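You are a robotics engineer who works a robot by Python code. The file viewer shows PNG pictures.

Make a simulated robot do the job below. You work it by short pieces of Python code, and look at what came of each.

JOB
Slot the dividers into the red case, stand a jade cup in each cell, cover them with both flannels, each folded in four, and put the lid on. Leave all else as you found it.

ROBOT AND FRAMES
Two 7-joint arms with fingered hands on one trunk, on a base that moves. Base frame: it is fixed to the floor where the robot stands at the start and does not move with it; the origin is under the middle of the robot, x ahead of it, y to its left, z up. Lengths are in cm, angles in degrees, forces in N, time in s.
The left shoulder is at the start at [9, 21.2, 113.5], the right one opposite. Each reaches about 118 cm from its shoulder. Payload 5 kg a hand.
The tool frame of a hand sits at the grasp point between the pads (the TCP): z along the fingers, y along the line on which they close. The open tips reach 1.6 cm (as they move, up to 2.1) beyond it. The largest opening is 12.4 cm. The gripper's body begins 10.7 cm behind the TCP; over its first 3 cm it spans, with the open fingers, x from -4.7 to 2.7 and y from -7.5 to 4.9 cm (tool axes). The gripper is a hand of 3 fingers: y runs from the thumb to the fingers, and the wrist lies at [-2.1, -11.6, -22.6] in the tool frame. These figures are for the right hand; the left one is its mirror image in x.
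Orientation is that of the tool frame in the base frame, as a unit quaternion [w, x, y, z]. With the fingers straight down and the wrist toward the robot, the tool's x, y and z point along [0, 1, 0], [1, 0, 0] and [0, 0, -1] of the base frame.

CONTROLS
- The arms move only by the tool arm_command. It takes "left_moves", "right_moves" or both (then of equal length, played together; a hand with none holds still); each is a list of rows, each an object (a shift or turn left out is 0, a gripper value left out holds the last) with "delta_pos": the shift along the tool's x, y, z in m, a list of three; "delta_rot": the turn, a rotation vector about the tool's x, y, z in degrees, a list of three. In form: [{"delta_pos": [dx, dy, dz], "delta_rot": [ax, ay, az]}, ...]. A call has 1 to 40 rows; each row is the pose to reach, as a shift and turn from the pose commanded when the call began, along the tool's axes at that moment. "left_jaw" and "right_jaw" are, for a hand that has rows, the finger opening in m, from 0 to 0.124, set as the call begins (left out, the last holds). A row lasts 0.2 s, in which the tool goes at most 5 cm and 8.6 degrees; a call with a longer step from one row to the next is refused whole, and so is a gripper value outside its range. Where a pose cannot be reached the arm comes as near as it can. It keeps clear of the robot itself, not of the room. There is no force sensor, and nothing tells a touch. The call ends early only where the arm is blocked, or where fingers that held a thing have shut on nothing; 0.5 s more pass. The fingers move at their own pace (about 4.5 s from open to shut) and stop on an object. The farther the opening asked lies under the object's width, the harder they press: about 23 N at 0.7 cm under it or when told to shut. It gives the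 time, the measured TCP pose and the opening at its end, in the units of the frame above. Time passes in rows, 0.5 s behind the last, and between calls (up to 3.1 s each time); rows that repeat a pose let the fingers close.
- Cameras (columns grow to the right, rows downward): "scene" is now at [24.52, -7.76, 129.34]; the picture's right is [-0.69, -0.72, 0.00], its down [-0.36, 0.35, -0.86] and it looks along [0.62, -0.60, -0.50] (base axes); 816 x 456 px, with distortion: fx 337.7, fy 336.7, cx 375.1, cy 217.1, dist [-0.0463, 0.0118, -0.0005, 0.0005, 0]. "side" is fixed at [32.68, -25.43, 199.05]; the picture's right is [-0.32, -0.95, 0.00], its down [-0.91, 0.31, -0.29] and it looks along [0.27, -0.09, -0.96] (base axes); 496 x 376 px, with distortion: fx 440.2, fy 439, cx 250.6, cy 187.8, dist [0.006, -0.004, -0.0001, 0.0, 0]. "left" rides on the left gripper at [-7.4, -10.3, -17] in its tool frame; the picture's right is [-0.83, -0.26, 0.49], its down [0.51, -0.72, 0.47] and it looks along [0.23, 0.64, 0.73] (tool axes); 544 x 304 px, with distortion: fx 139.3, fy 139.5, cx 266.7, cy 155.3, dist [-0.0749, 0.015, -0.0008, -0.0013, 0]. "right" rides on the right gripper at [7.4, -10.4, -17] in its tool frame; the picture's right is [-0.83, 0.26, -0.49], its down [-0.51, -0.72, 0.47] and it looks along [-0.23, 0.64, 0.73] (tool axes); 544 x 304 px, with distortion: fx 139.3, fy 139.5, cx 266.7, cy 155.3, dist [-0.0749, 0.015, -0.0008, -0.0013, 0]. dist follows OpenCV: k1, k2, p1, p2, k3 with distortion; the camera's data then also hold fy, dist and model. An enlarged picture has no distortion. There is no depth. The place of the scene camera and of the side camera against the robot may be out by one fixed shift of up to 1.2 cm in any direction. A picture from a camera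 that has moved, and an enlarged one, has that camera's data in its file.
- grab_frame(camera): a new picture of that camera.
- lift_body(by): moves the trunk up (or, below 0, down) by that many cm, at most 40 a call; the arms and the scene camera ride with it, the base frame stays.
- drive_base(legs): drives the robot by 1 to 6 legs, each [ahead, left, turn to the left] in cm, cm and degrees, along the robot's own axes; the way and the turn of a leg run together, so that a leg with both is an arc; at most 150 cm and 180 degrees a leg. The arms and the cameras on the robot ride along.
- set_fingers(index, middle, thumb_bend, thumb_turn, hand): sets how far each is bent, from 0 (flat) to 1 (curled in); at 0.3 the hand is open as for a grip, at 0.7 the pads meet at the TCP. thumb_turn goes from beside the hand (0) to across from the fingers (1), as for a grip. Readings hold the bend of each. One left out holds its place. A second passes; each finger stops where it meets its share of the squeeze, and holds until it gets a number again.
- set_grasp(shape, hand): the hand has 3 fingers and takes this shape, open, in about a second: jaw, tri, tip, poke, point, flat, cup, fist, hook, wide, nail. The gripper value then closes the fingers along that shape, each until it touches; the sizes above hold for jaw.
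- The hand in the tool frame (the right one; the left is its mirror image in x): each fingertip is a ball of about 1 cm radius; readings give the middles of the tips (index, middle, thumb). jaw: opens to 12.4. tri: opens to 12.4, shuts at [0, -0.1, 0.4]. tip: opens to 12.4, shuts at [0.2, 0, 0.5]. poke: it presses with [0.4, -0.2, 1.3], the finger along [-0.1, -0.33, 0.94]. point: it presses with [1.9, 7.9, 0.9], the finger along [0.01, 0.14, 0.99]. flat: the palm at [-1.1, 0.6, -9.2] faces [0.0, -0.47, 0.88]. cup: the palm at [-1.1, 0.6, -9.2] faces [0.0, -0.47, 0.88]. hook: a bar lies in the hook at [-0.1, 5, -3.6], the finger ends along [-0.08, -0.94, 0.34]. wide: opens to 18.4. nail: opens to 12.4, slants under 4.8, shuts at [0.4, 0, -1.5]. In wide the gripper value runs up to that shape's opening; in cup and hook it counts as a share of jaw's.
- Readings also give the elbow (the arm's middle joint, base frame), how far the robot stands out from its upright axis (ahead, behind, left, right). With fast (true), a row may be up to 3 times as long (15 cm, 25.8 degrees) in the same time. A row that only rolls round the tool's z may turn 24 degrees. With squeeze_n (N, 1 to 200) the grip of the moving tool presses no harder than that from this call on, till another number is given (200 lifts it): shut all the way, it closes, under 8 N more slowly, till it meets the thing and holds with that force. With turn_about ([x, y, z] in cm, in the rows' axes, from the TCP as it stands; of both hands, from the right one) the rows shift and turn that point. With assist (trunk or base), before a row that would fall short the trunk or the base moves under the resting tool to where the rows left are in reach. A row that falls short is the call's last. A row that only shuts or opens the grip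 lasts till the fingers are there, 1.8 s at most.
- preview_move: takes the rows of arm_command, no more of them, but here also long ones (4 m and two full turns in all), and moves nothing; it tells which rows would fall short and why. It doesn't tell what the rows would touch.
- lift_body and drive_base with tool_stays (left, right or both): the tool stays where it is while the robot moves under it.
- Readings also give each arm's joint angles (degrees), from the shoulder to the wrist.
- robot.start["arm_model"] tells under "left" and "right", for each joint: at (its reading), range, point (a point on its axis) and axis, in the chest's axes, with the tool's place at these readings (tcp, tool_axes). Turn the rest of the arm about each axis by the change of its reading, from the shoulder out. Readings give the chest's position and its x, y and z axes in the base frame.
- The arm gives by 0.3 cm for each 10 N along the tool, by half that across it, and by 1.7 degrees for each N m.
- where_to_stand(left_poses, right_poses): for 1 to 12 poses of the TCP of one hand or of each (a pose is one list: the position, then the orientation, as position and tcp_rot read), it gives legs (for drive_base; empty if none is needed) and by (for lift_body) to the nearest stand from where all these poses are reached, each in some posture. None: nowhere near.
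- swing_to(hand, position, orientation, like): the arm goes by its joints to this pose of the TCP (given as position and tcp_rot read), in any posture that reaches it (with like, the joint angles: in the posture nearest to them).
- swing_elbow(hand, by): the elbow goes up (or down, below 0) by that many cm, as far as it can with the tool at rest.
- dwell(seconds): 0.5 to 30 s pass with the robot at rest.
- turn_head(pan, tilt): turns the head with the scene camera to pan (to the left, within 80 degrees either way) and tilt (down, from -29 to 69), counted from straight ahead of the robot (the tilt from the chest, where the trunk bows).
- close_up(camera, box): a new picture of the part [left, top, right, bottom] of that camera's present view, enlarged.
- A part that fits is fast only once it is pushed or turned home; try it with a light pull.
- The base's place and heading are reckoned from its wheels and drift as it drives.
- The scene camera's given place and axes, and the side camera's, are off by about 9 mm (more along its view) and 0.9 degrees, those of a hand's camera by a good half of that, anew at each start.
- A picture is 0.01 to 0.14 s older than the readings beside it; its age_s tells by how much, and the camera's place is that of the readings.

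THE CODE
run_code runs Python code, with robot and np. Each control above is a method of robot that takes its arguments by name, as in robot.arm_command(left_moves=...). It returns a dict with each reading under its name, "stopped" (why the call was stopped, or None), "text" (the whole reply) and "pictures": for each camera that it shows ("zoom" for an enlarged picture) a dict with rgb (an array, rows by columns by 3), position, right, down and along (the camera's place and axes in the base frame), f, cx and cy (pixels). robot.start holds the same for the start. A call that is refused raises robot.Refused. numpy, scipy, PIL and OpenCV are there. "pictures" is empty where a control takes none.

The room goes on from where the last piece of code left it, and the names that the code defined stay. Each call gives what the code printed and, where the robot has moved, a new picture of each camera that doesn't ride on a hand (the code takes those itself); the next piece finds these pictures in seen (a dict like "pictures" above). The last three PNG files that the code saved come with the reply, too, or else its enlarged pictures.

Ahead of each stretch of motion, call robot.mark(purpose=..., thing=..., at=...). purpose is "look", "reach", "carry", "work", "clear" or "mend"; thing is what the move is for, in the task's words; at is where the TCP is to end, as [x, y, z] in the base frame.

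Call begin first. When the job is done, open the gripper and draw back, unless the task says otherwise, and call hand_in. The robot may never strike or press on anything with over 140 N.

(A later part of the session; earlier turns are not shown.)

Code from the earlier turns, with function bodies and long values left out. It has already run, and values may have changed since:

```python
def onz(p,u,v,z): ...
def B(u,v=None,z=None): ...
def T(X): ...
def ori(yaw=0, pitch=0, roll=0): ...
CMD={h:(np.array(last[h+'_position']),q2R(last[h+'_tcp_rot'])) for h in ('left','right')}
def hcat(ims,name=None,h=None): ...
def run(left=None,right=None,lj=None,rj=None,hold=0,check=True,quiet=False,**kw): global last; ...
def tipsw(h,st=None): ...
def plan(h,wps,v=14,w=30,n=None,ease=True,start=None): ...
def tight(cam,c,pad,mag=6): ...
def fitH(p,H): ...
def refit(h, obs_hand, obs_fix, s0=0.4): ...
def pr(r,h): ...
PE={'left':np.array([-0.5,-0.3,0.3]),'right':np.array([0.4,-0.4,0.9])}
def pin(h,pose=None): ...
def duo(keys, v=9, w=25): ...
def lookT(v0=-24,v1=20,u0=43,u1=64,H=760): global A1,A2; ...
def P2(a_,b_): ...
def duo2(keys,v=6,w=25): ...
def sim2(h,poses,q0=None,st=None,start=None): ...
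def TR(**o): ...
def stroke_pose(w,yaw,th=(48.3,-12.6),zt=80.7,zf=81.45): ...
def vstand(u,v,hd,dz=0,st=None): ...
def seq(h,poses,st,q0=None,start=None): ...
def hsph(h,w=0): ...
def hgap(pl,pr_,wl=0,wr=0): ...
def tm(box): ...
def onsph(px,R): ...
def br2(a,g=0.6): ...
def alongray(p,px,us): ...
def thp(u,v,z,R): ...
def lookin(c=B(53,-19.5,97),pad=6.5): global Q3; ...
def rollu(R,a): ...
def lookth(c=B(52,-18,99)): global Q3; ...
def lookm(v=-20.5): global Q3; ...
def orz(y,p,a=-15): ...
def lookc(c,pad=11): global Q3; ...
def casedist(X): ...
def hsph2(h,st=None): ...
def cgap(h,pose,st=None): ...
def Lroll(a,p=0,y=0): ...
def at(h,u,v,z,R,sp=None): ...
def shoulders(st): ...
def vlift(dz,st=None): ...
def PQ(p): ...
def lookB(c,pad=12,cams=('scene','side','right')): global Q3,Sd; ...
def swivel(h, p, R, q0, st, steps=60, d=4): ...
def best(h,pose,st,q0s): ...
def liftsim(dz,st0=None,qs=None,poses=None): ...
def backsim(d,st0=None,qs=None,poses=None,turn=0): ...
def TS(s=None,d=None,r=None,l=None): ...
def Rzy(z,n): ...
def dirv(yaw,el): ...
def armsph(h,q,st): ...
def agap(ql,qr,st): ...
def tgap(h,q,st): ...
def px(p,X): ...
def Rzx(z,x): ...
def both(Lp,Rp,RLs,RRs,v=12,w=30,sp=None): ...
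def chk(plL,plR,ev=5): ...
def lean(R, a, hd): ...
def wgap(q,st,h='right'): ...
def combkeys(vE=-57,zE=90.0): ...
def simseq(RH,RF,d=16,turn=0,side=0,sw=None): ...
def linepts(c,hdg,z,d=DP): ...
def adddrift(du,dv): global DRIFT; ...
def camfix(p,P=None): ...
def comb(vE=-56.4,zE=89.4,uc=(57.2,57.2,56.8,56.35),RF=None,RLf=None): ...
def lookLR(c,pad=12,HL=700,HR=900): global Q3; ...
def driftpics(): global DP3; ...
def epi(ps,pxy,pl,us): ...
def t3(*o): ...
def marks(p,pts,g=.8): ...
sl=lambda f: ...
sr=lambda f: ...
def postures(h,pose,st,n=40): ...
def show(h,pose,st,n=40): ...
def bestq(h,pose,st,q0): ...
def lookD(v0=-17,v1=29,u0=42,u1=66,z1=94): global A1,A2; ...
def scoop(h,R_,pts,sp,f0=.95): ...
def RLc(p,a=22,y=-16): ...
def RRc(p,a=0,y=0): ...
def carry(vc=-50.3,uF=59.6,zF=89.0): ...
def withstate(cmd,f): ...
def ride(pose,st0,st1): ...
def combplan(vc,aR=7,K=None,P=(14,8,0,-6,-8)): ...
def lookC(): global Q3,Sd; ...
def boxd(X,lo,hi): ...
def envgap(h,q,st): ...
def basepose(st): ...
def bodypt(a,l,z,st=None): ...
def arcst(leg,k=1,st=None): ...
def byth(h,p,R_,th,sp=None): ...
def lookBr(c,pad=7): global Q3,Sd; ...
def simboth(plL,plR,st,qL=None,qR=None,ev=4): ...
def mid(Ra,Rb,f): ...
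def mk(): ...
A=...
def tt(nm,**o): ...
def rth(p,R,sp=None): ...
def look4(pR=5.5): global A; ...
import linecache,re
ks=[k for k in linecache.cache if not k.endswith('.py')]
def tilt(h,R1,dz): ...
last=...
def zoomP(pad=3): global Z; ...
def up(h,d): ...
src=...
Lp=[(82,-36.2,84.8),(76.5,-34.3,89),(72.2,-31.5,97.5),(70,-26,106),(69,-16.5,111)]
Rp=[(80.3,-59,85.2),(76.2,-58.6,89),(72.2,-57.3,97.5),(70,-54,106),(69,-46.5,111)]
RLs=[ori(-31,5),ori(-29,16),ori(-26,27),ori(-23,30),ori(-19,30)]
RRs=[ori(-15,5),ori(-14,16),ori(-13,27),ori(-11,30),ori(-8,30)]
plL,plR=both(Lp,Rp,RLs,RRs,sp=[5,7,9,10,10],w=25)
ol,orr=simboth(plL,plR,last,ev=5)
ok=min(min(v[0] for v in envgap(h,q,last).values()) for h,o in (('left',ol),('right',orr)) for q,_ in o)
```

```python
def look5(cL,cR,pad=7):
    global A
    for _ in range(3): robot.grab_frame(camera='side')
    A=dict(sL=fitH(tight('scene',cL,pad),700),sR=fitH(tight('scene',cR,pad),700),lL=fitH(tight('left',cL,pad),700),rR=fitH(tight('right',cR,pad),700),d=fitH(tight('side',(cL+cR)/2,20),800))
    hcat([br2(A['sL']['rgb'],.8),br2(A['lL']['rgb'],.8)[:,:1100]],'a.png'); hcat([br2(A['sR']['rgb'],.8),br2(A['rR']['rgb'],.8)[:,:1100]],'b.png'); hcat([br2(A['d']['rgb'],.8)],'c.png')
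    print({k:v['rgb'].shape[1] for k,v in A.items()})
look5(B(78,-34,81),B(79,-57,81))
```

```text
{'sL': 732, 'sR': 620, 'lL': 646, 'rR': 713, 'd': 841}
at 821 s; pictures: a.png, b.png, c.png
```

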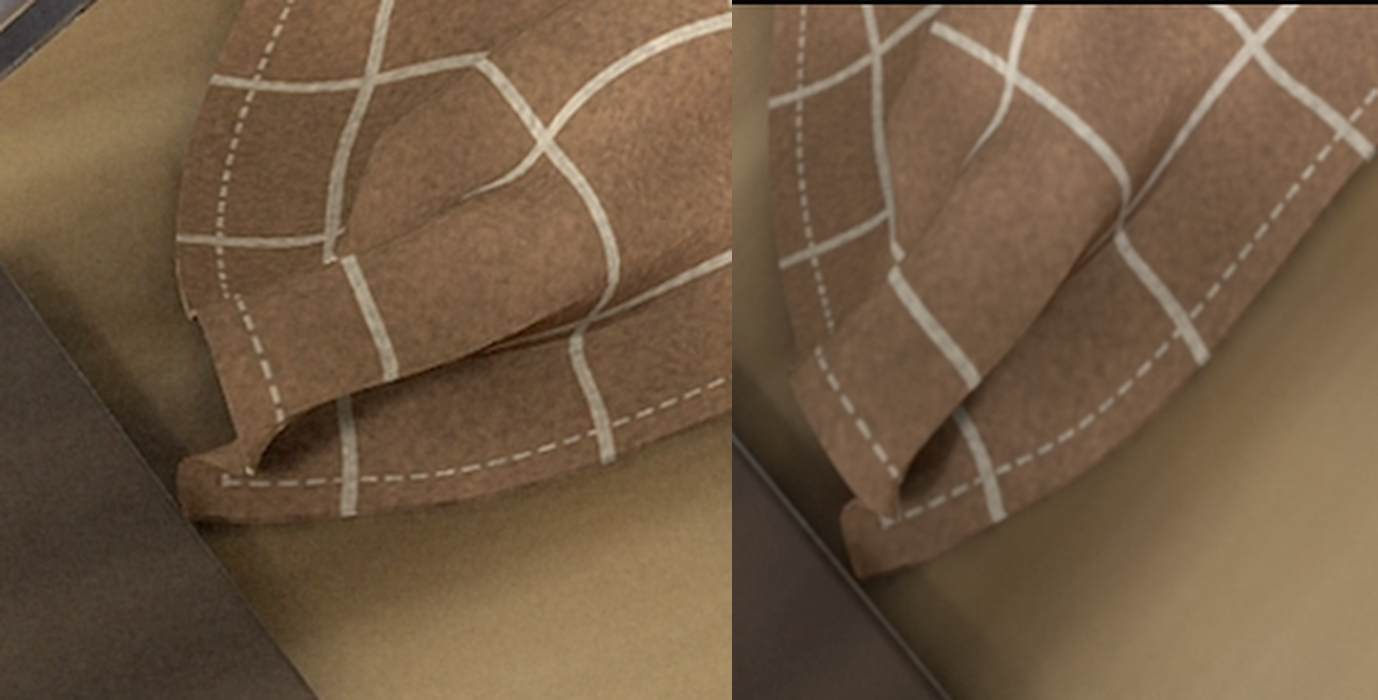

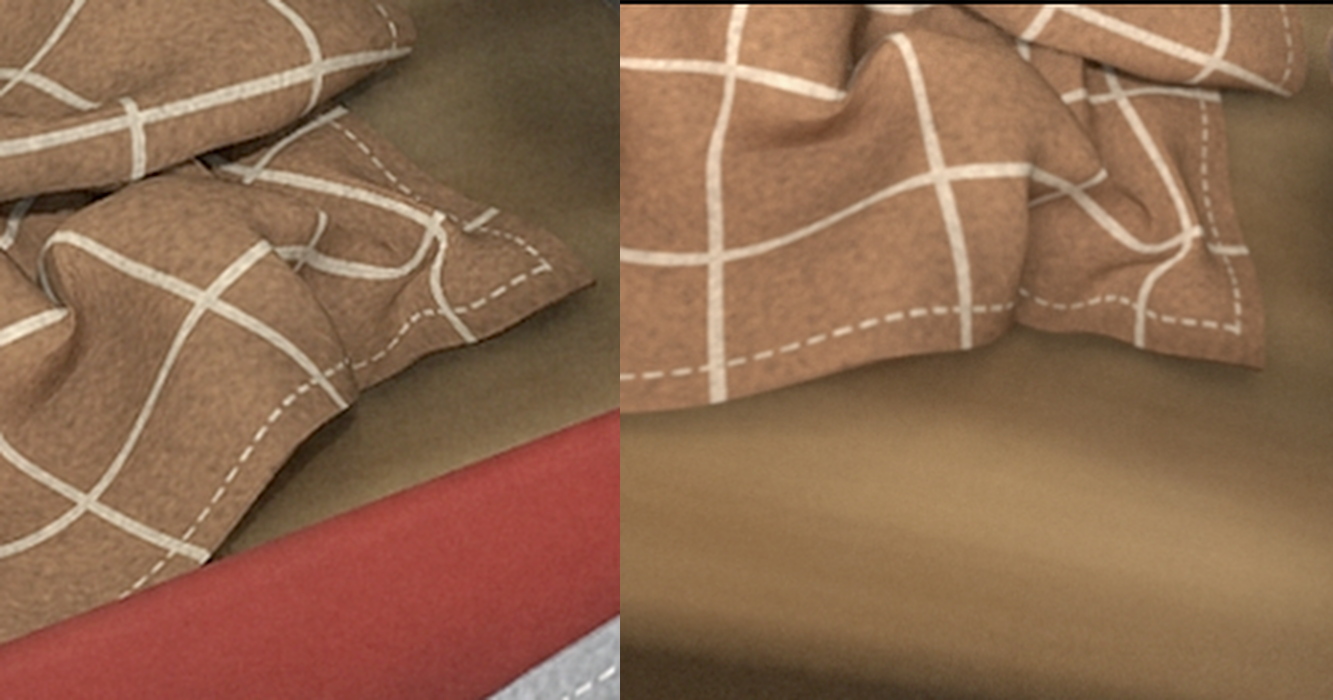

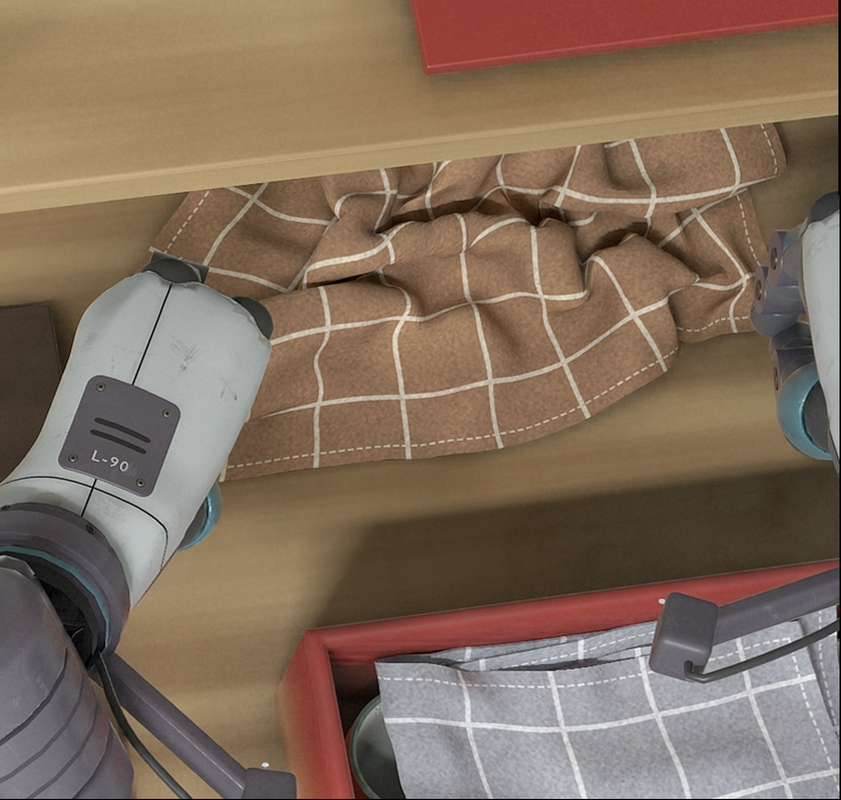

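```python
for nm,s,l in (('corner2',(183,517),(130,577)),('L1 edge',(349,515),(265,519)),('L2 edge',(608,461),(471,360)),('fold front L1',(392,380),(243,385)),('fold back L1',(348,258),(163,270)),('W2 short edge',(177,239),(49,265)),('W3 short edge',(211,78),(37,104)),('L2xW1',(578,335),(390,233)),('L2xW2',(545,140),(280,72)),('dash c',(225,481),(150,522)),('fold end',(250,470),(165,510)),('fold back edge',(195,318),(60,380))):
    print(nm,*t3((A['sL'],s),(A['lL'],l)))
for nm,s,l in (('corner1',(597,282),(644,369)),('L9 edge',(474,341),(520,347)),('L7 edge',(345,405),(346,347)),('W1 short',(495,211),(627,250)),('W2 short',(343,110),(600,96)),('L9xW1',(435,225),(570,237)),('L9xW2',(252,173),(497,93)),('big fold end',(412,50),(672,92)),('L7xW1',(205,298),(318,175)),('bump',(265,243),(410,168))):
    print(nm,*t3((A['sR'],s),(A['rR'],l)), T(onz(camfix(A['sR']),*s,80.65)).round(1))
print(T(onz(camfix(A['sL']),0,265,81.28)).round(1),T(onz(camfix(A['sL']),318,699,81.28)).round(1))
```

```text
corner2 [ 75.7 -29.7  81.9] [0.07, 0.07]
L1 edge [ 74.5 -31.8  81.9] [0.14, 0.14]
L2 edge [ 73.6 -35.5  81.9] [0.19, 0.19]
fold front L1 [ 74.8 -32.8  83.9] [0.11, 0.11]
fold back L1 [ 76.7 -33.2  84.6] [0.05, 0.05]
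W2 short edge [ 80.7 -32.1  82.5] [0.0, 0.0]
W3 short edge [ 83.6 -34.   82.8] [0.05, 0.05]
L2xW1 [ 75.5 -36.1  82.7] [0.14, 0.14]
L2xW2 [ 77.1 -36.6  85.1] [0.09, 0.09]
dash c [ 75.9 -30.5  82.1] [0.08, 0.08]
fold end [ 75.6 -30.8  82.5] [0.08, 0.08]
fold back edge [ 77.3 -30.9  84. ] [0.06, 0.06]
corner1 [ 78.5 -62.2  81.1] [0.31, 0.31] [ 78.9 -62.9  80.6]
L9 edge [ 78.1 -59.4  81.3] [0.31, 0.31] [ 78.6 -60.1  80.6]
L7 edge [ 76.2 -55.4  82.8] [0.29, 0.29] [ 78.3 -57.3  80.6]
W1 short [ 80.9 -61.8  81.4] [0.31, 0.31] [ 81.5 -62.6  80.6]
W2 short [ 83.9 -60.7  82.1] [0.3, 0.3] [ 85.3 -62.1  80.6]
L9xW1 [ 80.  -59.9  82.3] [0.28, 0.28] [ 81.7 -61.5  80.6]
L9xW2 [ 82.9 -58.2  82.4] [0.28, 0.28] [ 84.6 -59.7  80.6]
big fold end [ 84.  -62.1  82.8] [0.33, 0.33] [ 86.3 -64.2  80.6]
L7xW1 [ 78.1 -54.   84.2] [0.26, 0.26] [ 81.9 -56.9  80.6]
bump [ 78.7 -55.6  84.3] [0.25, 0.25] [ 82.7 -58.7  80.6]
[ 83.  -30.   81.3] [ 71.8 -30.   81.3]
at 821 s; pictures: none, as the robot has not moved
```

```python
print('L2 edge',t3((A['sL'],(608,461)),(A['d'],(222,481))),'L7 edge',t3((A['sR'],(345,405)),(A['d'],(666,370))),'L9 edge',t3((A['sR'],(474,341)),(A['d'],(737,332))),'W2 short',t3((A['sR'],(343,110)),(A['d'],(738,190))),'W3 short L',t3((A['sL'],(211,78)),(A['d'],(150,249))),'L9W1',t3((A['sR'],(435,225)),(A['d'],(750,277))),'fold end',t3((A['sR'],(412,50)),(A['d'],(785,175))))
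for nm,s in (('corner2',(183,517)),('L1 edge',(349,515)),('L2 edge',(608,461)),('W2 short',(177,239)),('L1W2',(330,240))): print(nm,T(onz(camfix(A['sL']),*s,80.7)).round(1),T(onz(camfix(A['sL']),*s,81.3)).round(1))
```

```text
L2 edge (array([ 75.5, -36.2,  80. ]), [0.25, 0.25]) L7 edge (array([ 77.6, -56.3,  81.4]), [0.38, 0.38]) L9 edge (array([ 79.4, -60.3,  80.1]), [0.39, 0.39]) W2 short (array([ 86. , -61.8,  80.4]), [0.59, 0.59]) W3 short L (array([ 86.6, -34.7,  80.5]), [0.33, 0.33]) L9W1 (array([ 81.7, -61.1,  80.7]), [0.33, 0.33]) fold end (array([ 86.4, -63.8,  80.7]), [0.4, 0.4])
corner2 [ 76.9 -30.2  80.7] [ 76.3 -29.9  81.3]
L1 edge [ 75.7 -32.3  80.7] [ 75.  -32.1  81.3]
L2 edge [ 74.7 -36.1  80.7] [ 74.1 -35.9  81.3]
W2 short [ 82.9 -32.8  80.7] [ 82.2 -32.5  81.3]
L1W2 [ 81.6 -34.8  80.7] [ 80.9 -34.6  81.3]
at 821 s; pictures: none, as the robot has not moved
```

```python
D2=np.array([0.35,-0.35,0])
thL=np.array([0.0,-3.55,0.32]); thR=np.array([0.05,-2.4,0.35])
Rl=ori(-24,-0.3); Rr=ori(-8,4.5)
def thp(h,p,R,th): return np.array(p)-D2-T(R@(th-PE[h]))
tl=np.array([76.35,-32.75,81.5]); tr=np.array([79.4,-60.0,81.85])
Lp=[thp('left',tl+[-0.5,0,4.5],Rl,thL),thp('left',tl+[0,0,1.5],Rl,thL),thp('left',tl,Rl,thL)]
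Rp=[thp('right',tr+[-1.8,0.3,4],Rr,thR),thp('right',tr+[-0.3,0,1.3],Rr,thR),thp('right',tr,Rr,thR)]
plL,plR=both(Lp,Rp,[ori(-24,3),Rl,Rl],[ori(-9,7),Rr,Rr],sp=[7,4,2],w=18); print(len(plL))
ol,orr=simboth(plL,plR,last,ev=6)
ok=min(min(v[0] for v in envgap(h,q,last).values()) for h,o in (('left',ol),('right',orr)) for q,_ in o); print(ok)
if ok>=1.5:
    robot.mark(purpose='mend',thing='brown flannel: deeper pinches at both front corners',at=[float(x) for x in plR[-1][0].round(1)])
    run(left=plL,right=plR,lj=5.0,rj=2.7,hold=1)
    print(T(tipsw('left')).round(2),T(tipsw('right')).round(2))
    cL=B(79,-33.8,82); cR=B(80.5,-60,82); look4(6)
```

```text
18
   5 [ 78. -34.  88.] [ 83  13 -61  78  22 -68  47] m 36 e 0.0 elb [ 47.  14. 102.] wr [ 65. -26. 109.]
   11 [ 79. -34.  84.] [ 85   8 -61  66  29 -68  42] m 31 e 0.0 elb [ 47.  10. 103.] wr [ 70. -28. 106.]
   17 [ 79. -34.  82.] [ 84   8 -61  64  28 -66  42] m 31 e 0.0 elb [ 46.  10. 103.] wr [ 70. -28. 104.]
   5 [ 78. -60.  89.] [ 72  32 -28  71  36 -56   9] m 55 e 0.0 elb [ 19. -55. 100.] wr [ 62. -60. 108.]
   11 [ 81. -61.  84.] [ 79  27 -31  55  41 -56  -1] m 50 e 0.0 elb [ 24. -52. 102.] wr [ 68. -61. 106.]
   17 [ 82. -61.  83.] [ 79  26 -31  52  41 -55  -2] m 49 e 0.0 elb [ 25. -52. 102.] wr [ 68. -61. 104.]
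left {'case': 5.4, 'sh1': 3.0, 'lid': 10.3, 'sh2': 32.1, 'wall': 29.3, 'back': 10.4} marg 31
right {'case': 3.4, 'sh1': 5.3, 'lid': 7.9, 'sh2': 33.0, 'wall': 1.5, 'back': 8.9} marg 49
agap (10.1, (8, 8))
1.5
t 825.0 None
left T [ 79.39 -34.43  82.  ] err [-0.    0.02  0.24] 0.4 open 5.16 q [ 84   7 -60  64  28 -67  41] elb [ 46.  10. 102.]
  tips [[-0.92, 3.46, 0.46], [1.63, 3.55, 0.47], [0.03, -3.59, 0.28]] [0.54, 0.54, 0.53, 1.0]
right T [ 81.5  -61.1   82.94] err [-0.14  0.    0.25] 0.3 open 2.69 q [ 78  26 -30  52  41 -55  -2] elb [ 25. -52. 102.]
  tips [[0.93, 2.39, 0.46], [-1.51, 2.26, 0.52], [0.03, -2.33, 0.23]] [0.6, 0.61, 0.61, 1.0]
[[ 82.03 -36.07  81.58]
 [ 83.15 -33.77  81.57]
 [ 75.97 -32.35  81.75]] [[ 83.77 -59.44  82.38]
 [ 83.31 -61.84  82.31]
 [ 78.97 -59.68  82.22]]
{'sL': 722, 'sR': 601, 'lL': 614, 'rR': 604, 'rL': 720, 'lR': 815}
at 825 s; pictures: scene, side, a.png, b.png, c.png
```

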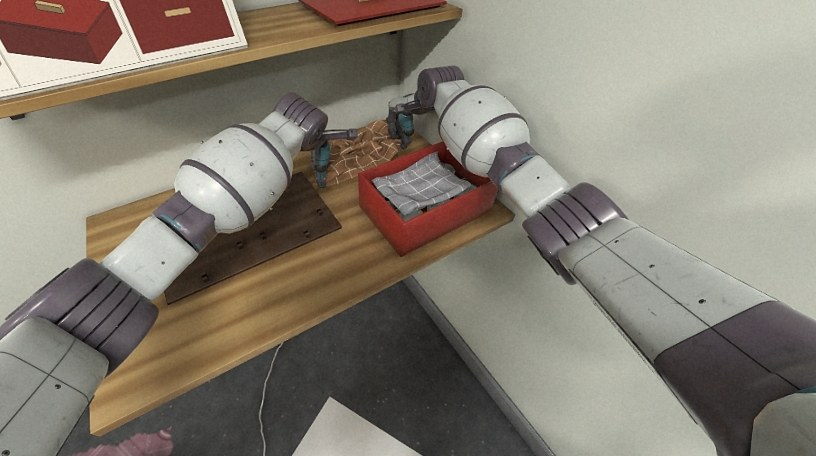

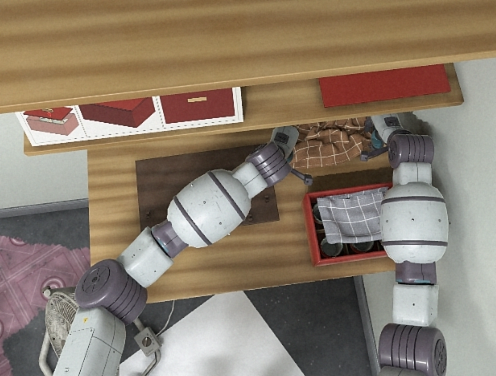

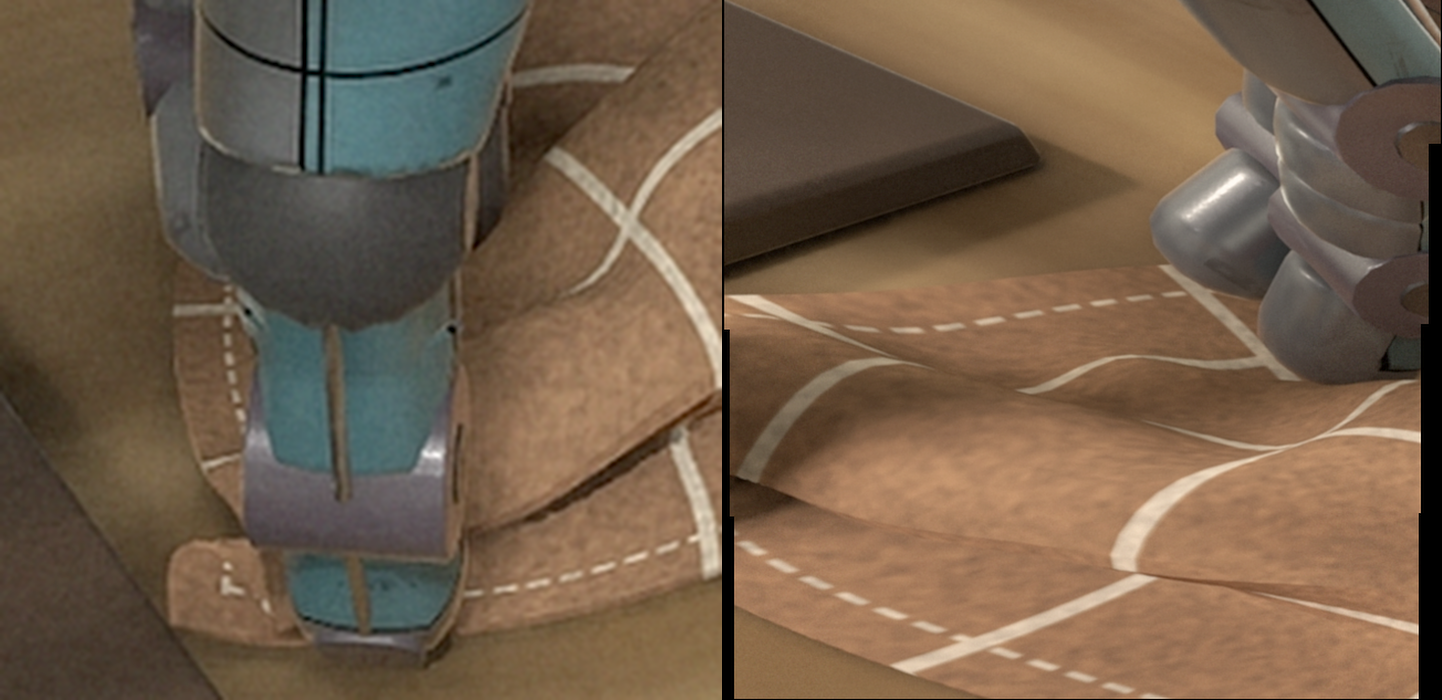

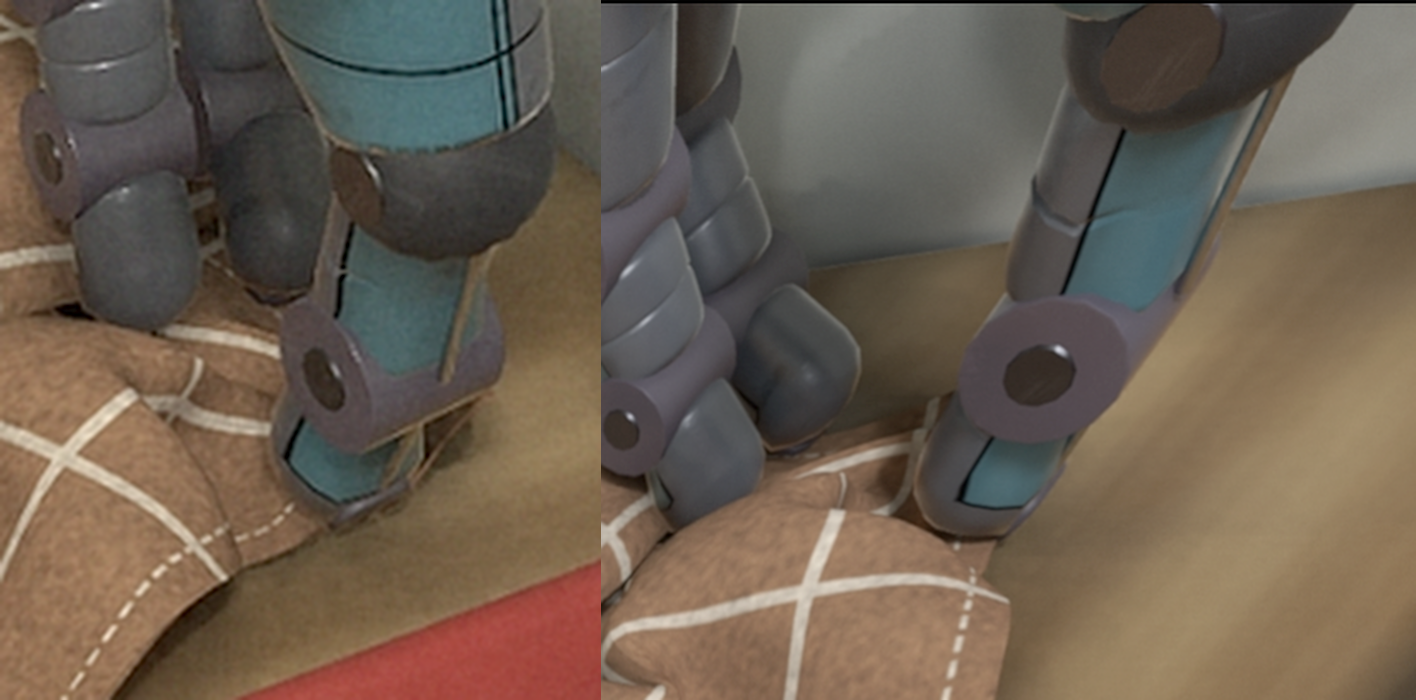

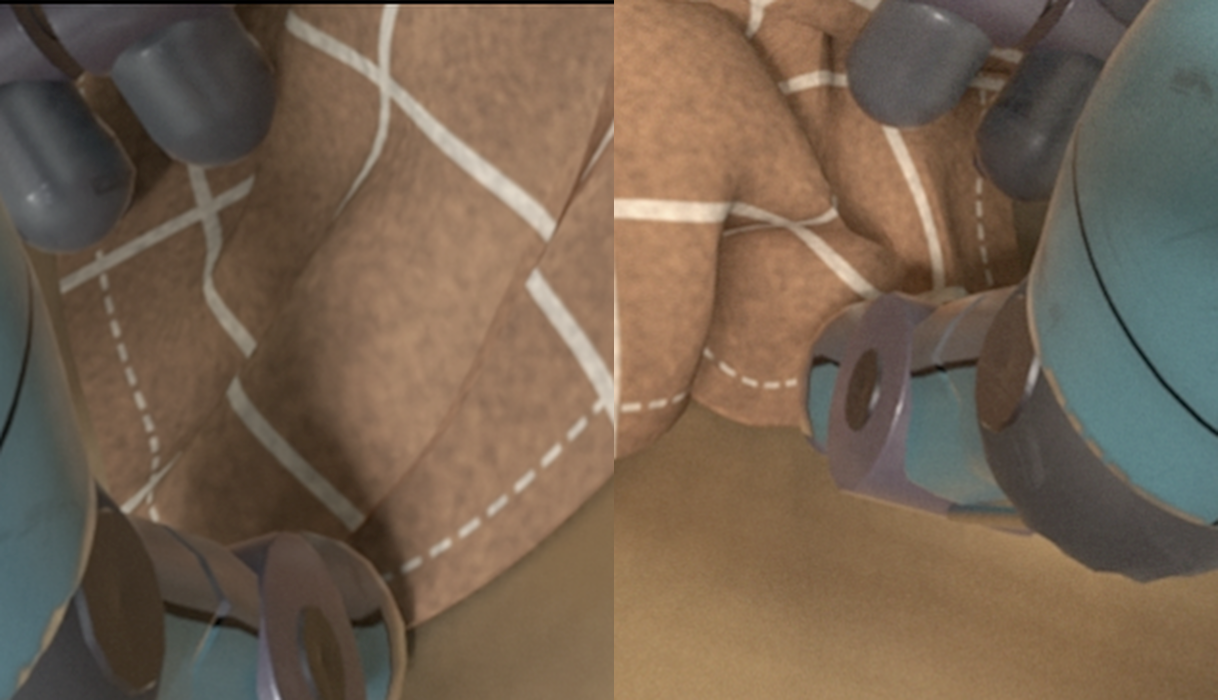

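```python
p,R=CMD['right']; y=B(*dirv(-8,0))
plR=plan('right',[(p-y*1.75+[0,0,0.08],R,1.5)],v=1.5)
plR+=plan('right',[(p-y*1.75+[0,0,-0.28],ori(-8,-0.4))],v=1.5,w=10,start=plR[-1])
print(len(plR))
run(right=plR,rj=5.4)
print(T(tipsw('right')).round(2)); look4(6)
```

```text
13
t 828.7 None
right T [ 79.88 -60.78  82.76] err [-0.03  0.08  0.35] 0.4 open 3.69 q [ 79  26 -31  52  41 -60  -2] elb [ 25. -52. 103.]
  tips [[0.81, 2.72, 0.45], [-1.52, 2.61, 0.56], [-0.01, -2.84, 0.33]] [0.59, 0.6, 0.57, 1.0]
[[ 82.43 -59.29  82.01]
 [ 81.99 -61.58  81.9 ]
 [ 76.81 -59.32  82.13]]
{'sL': 725, 'sR': 604, 'lL': 610, 'rR': 615, 'rL': 896, 'lR': 814}
at 829 s; pictures: scene, side, a.png, b.png, c.png
```

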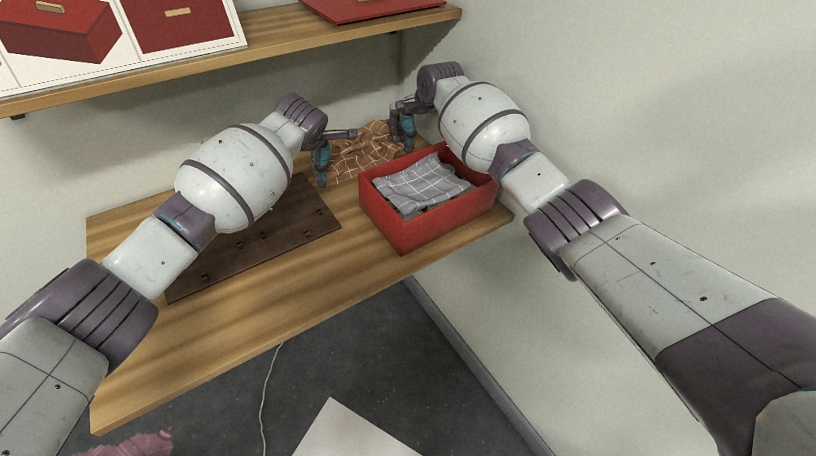

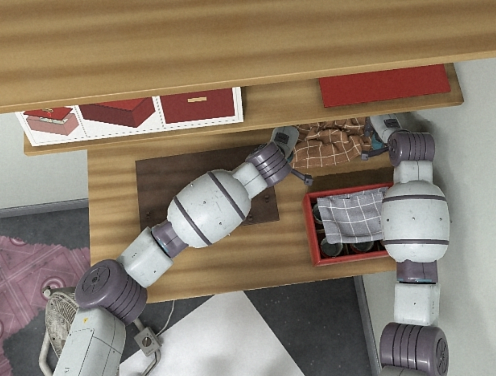

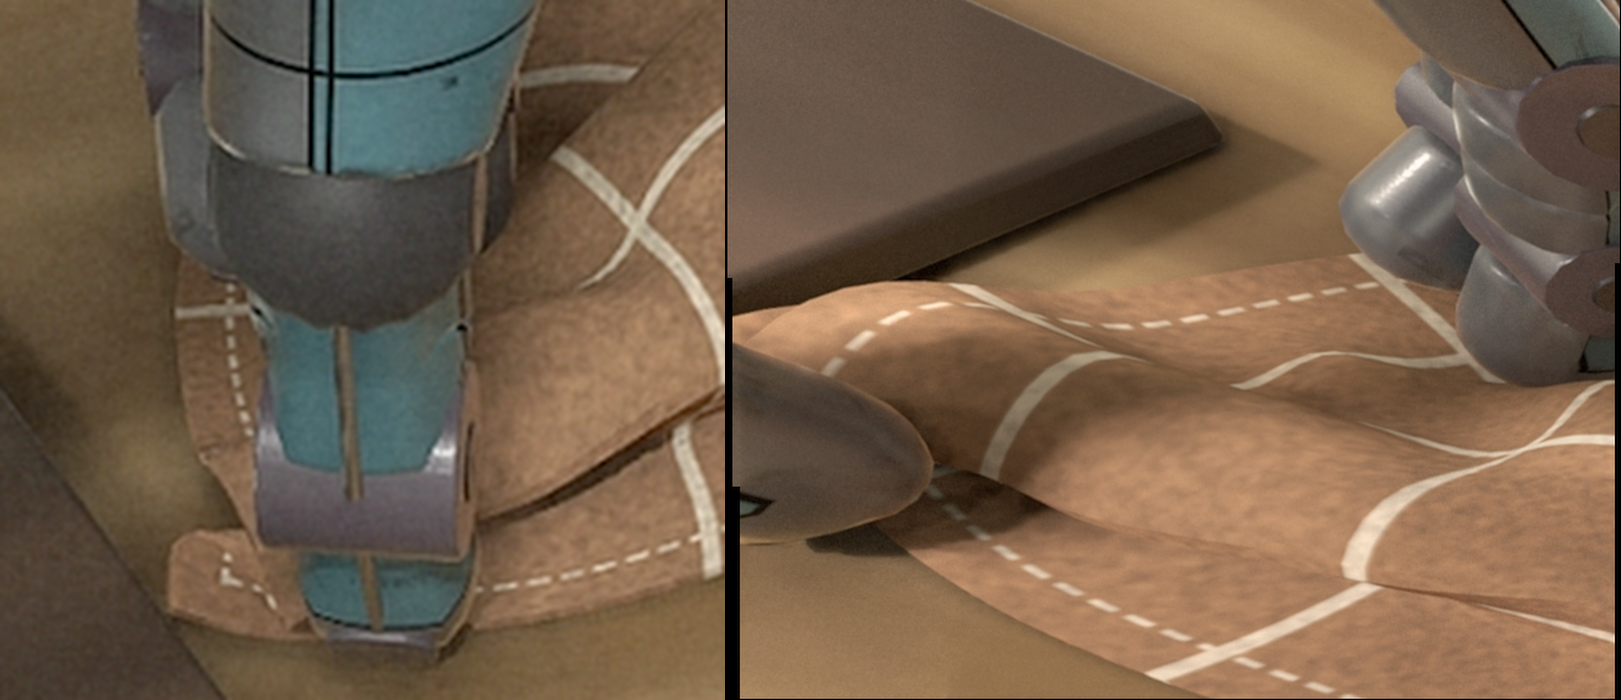

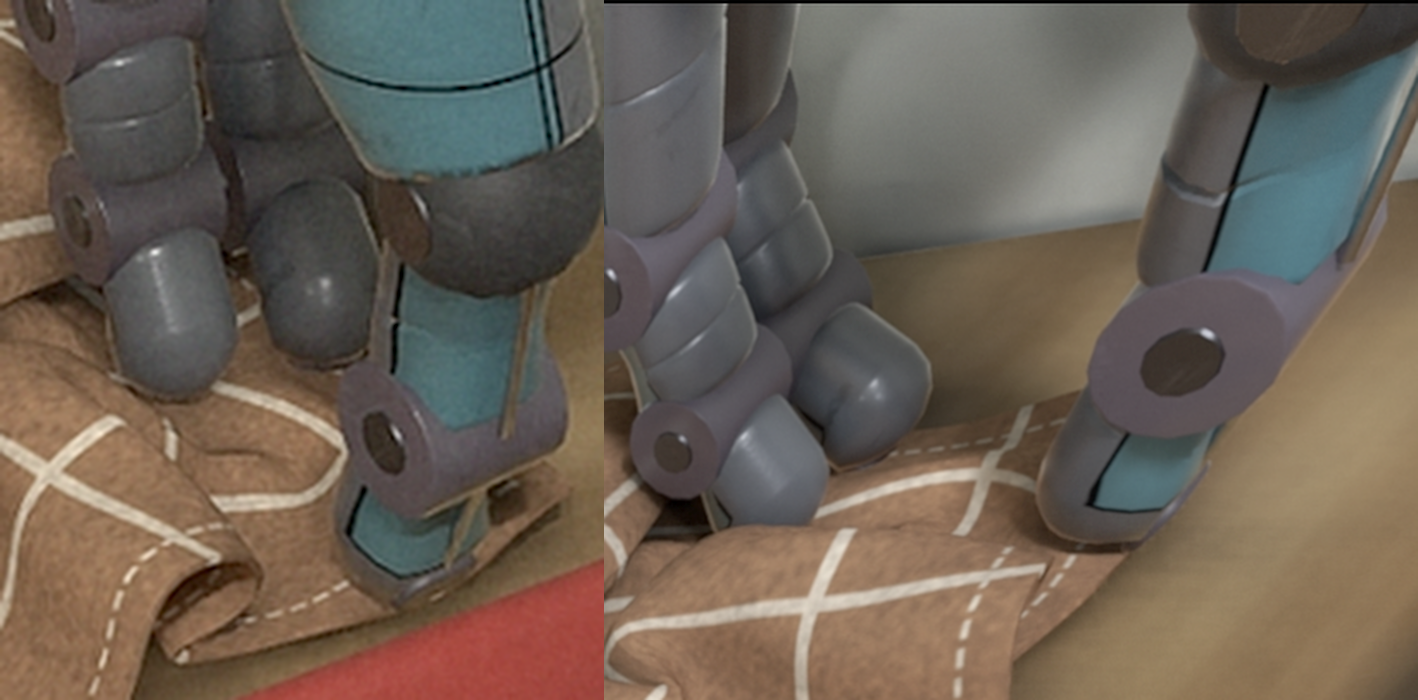

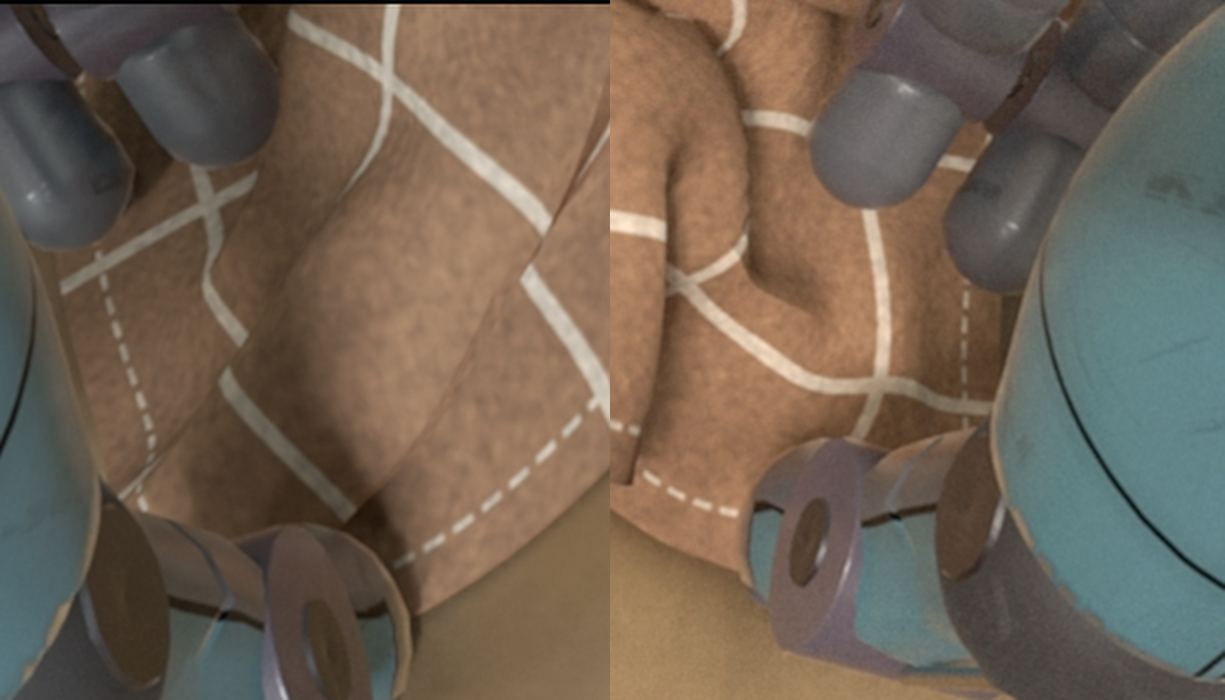

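```python
run(right=plan('right',[tilt('right',ori(-8,5.5),0.15)],w=15),quiet=True)
r=robot.set_fingers(index=.48,middle=.48,hand='right'); last=r; pr(r,'right')
run(right=plan('right',[tilt('right',ori(-8,-0.2),-0.17)],w=15))
print(T(tipsw('right')).round(2)); look4(6)
```

```text
831.0 [ 79.76 -60.82  82.98] 5.81 [0.48, 0.48, 0.57, 1.0] [[0.88, 4.29, 0.47], [-1.7, 4.27, 0.49], [-0.01, -2.84, 0.33]]
t 831.9 None
right T [ 79.87 -60.81  82.76] err [-0.04  0.04  0.36] 0.5 open 5.77 q [ 79  26 -30  53  40 -60  -1] elb [ 25. -52. 102.]
  tips [[0.88, 4.29, 0.47], [-1.7, 4.3, 0.42], [-0.01, -2.84, 0.33]] [0.48, 0.48, 0.57, 1.0]
[[ 83.98 -59.48  82.01]
 [ 83.63 -62.03  82.06]
 [ 76.8  -59.35  82.12]]
{'sL': 722, 'sR': 604, 'lL': 610, 'rR': 617, 'rL': 895, 'lR': 807}
at 832 s; pictures: scene, side, a.png, b.png, c.png
```

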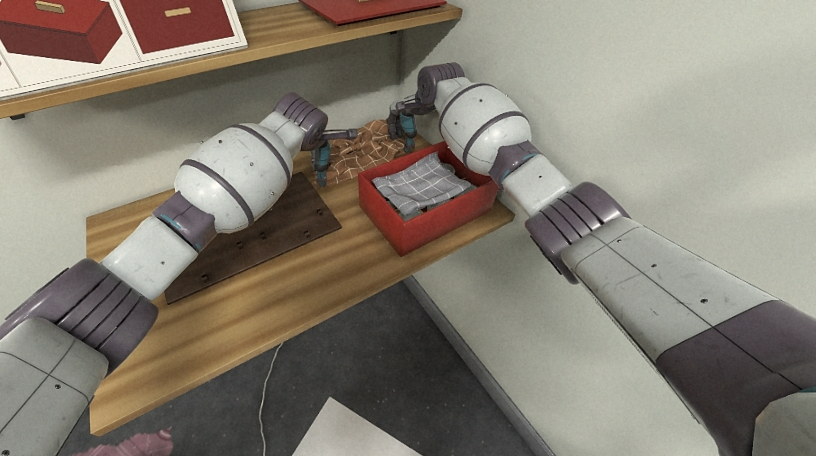

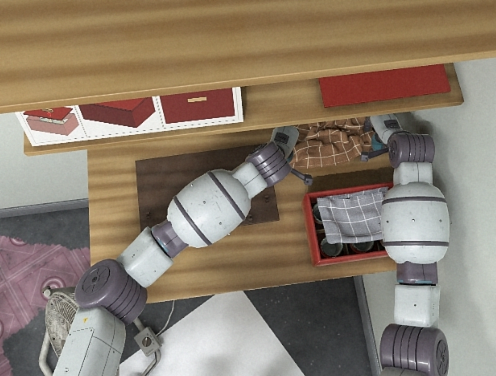

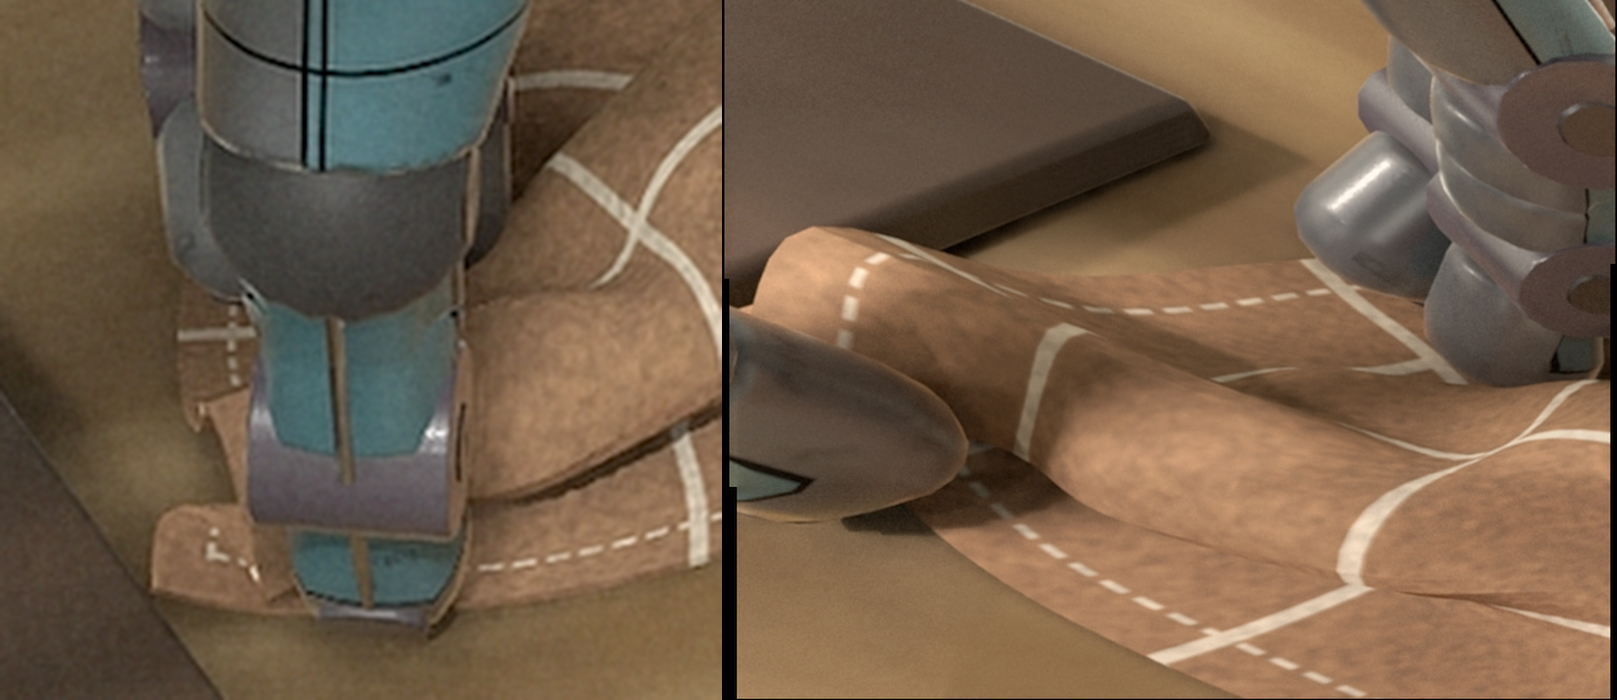

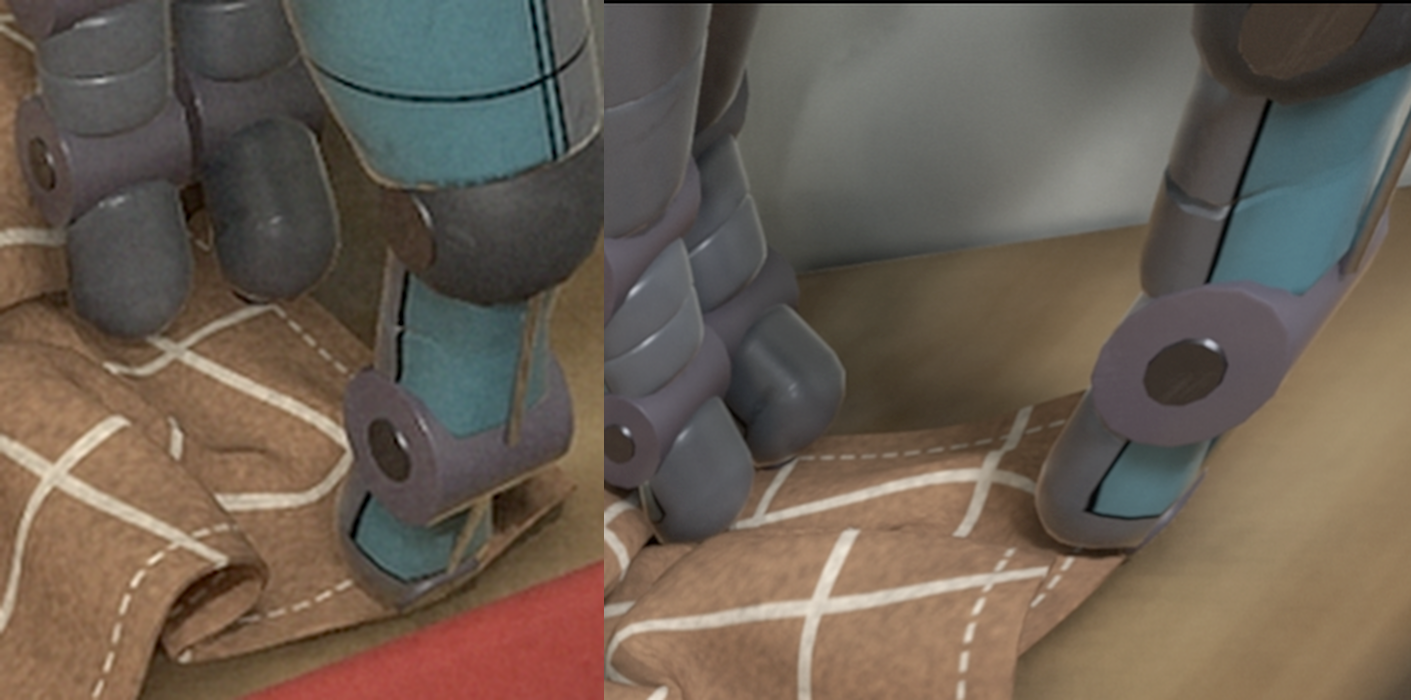

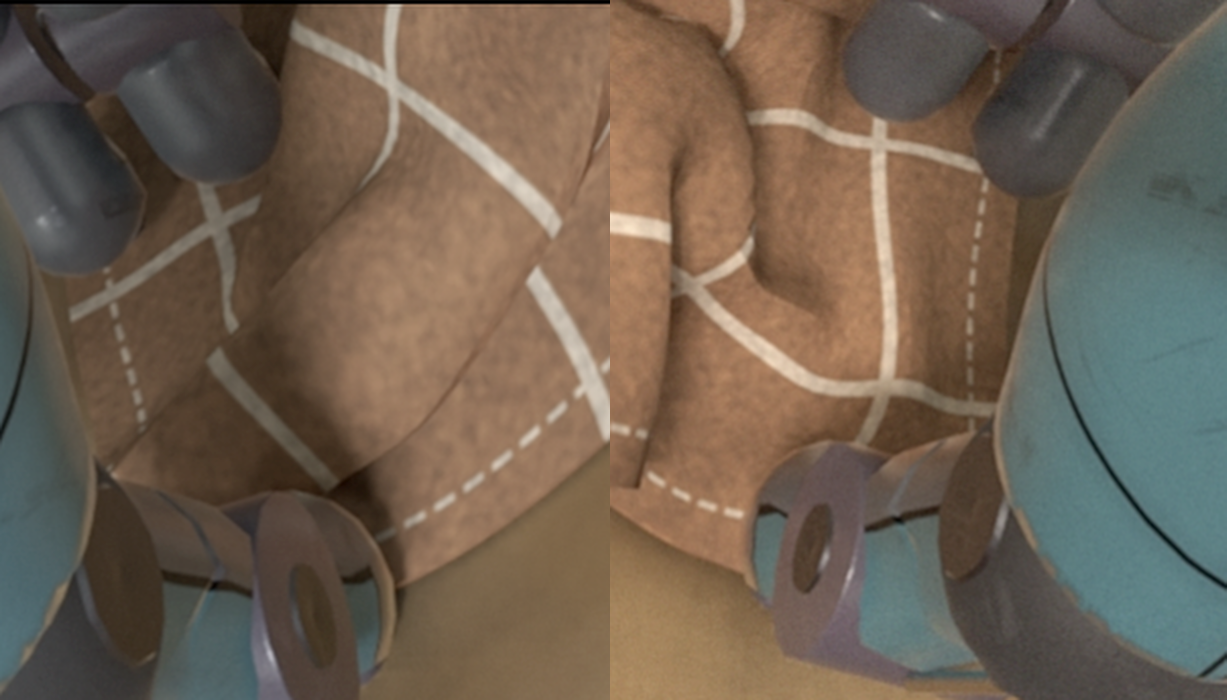

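```python
for h in ('right','left'):
    r=robot.set_fingers(index=.665,middle=.665,thumb_bend=.665,hand=h); last=r; pr(r,h)
look4(6)
```

```text
833.2 [ 79.85 -60.82  82.84] 2.02 [0.64, 0.65, 0.67, 1.0] [[0.77, 1.81, 0.57], [-1.5, 1.76, 0.51], [0.17, -1.76, 0.35]]
834.2 [ 79.39 -34.45  82.05] 1.99 [0.65, 0.66, 0.65, 1.0] [[-0.9, 1.73, 0.46], [1.65, 1.6, 0.52], [-0.25, -1.81, 0.41]]
{'sL': 718, 'sR': 601, 'lL': 609, 'rR': 615, 'rL': 897, 'lR': 815}
at 834 s; pictures: scene, side, a.png, b.png, c.png
```

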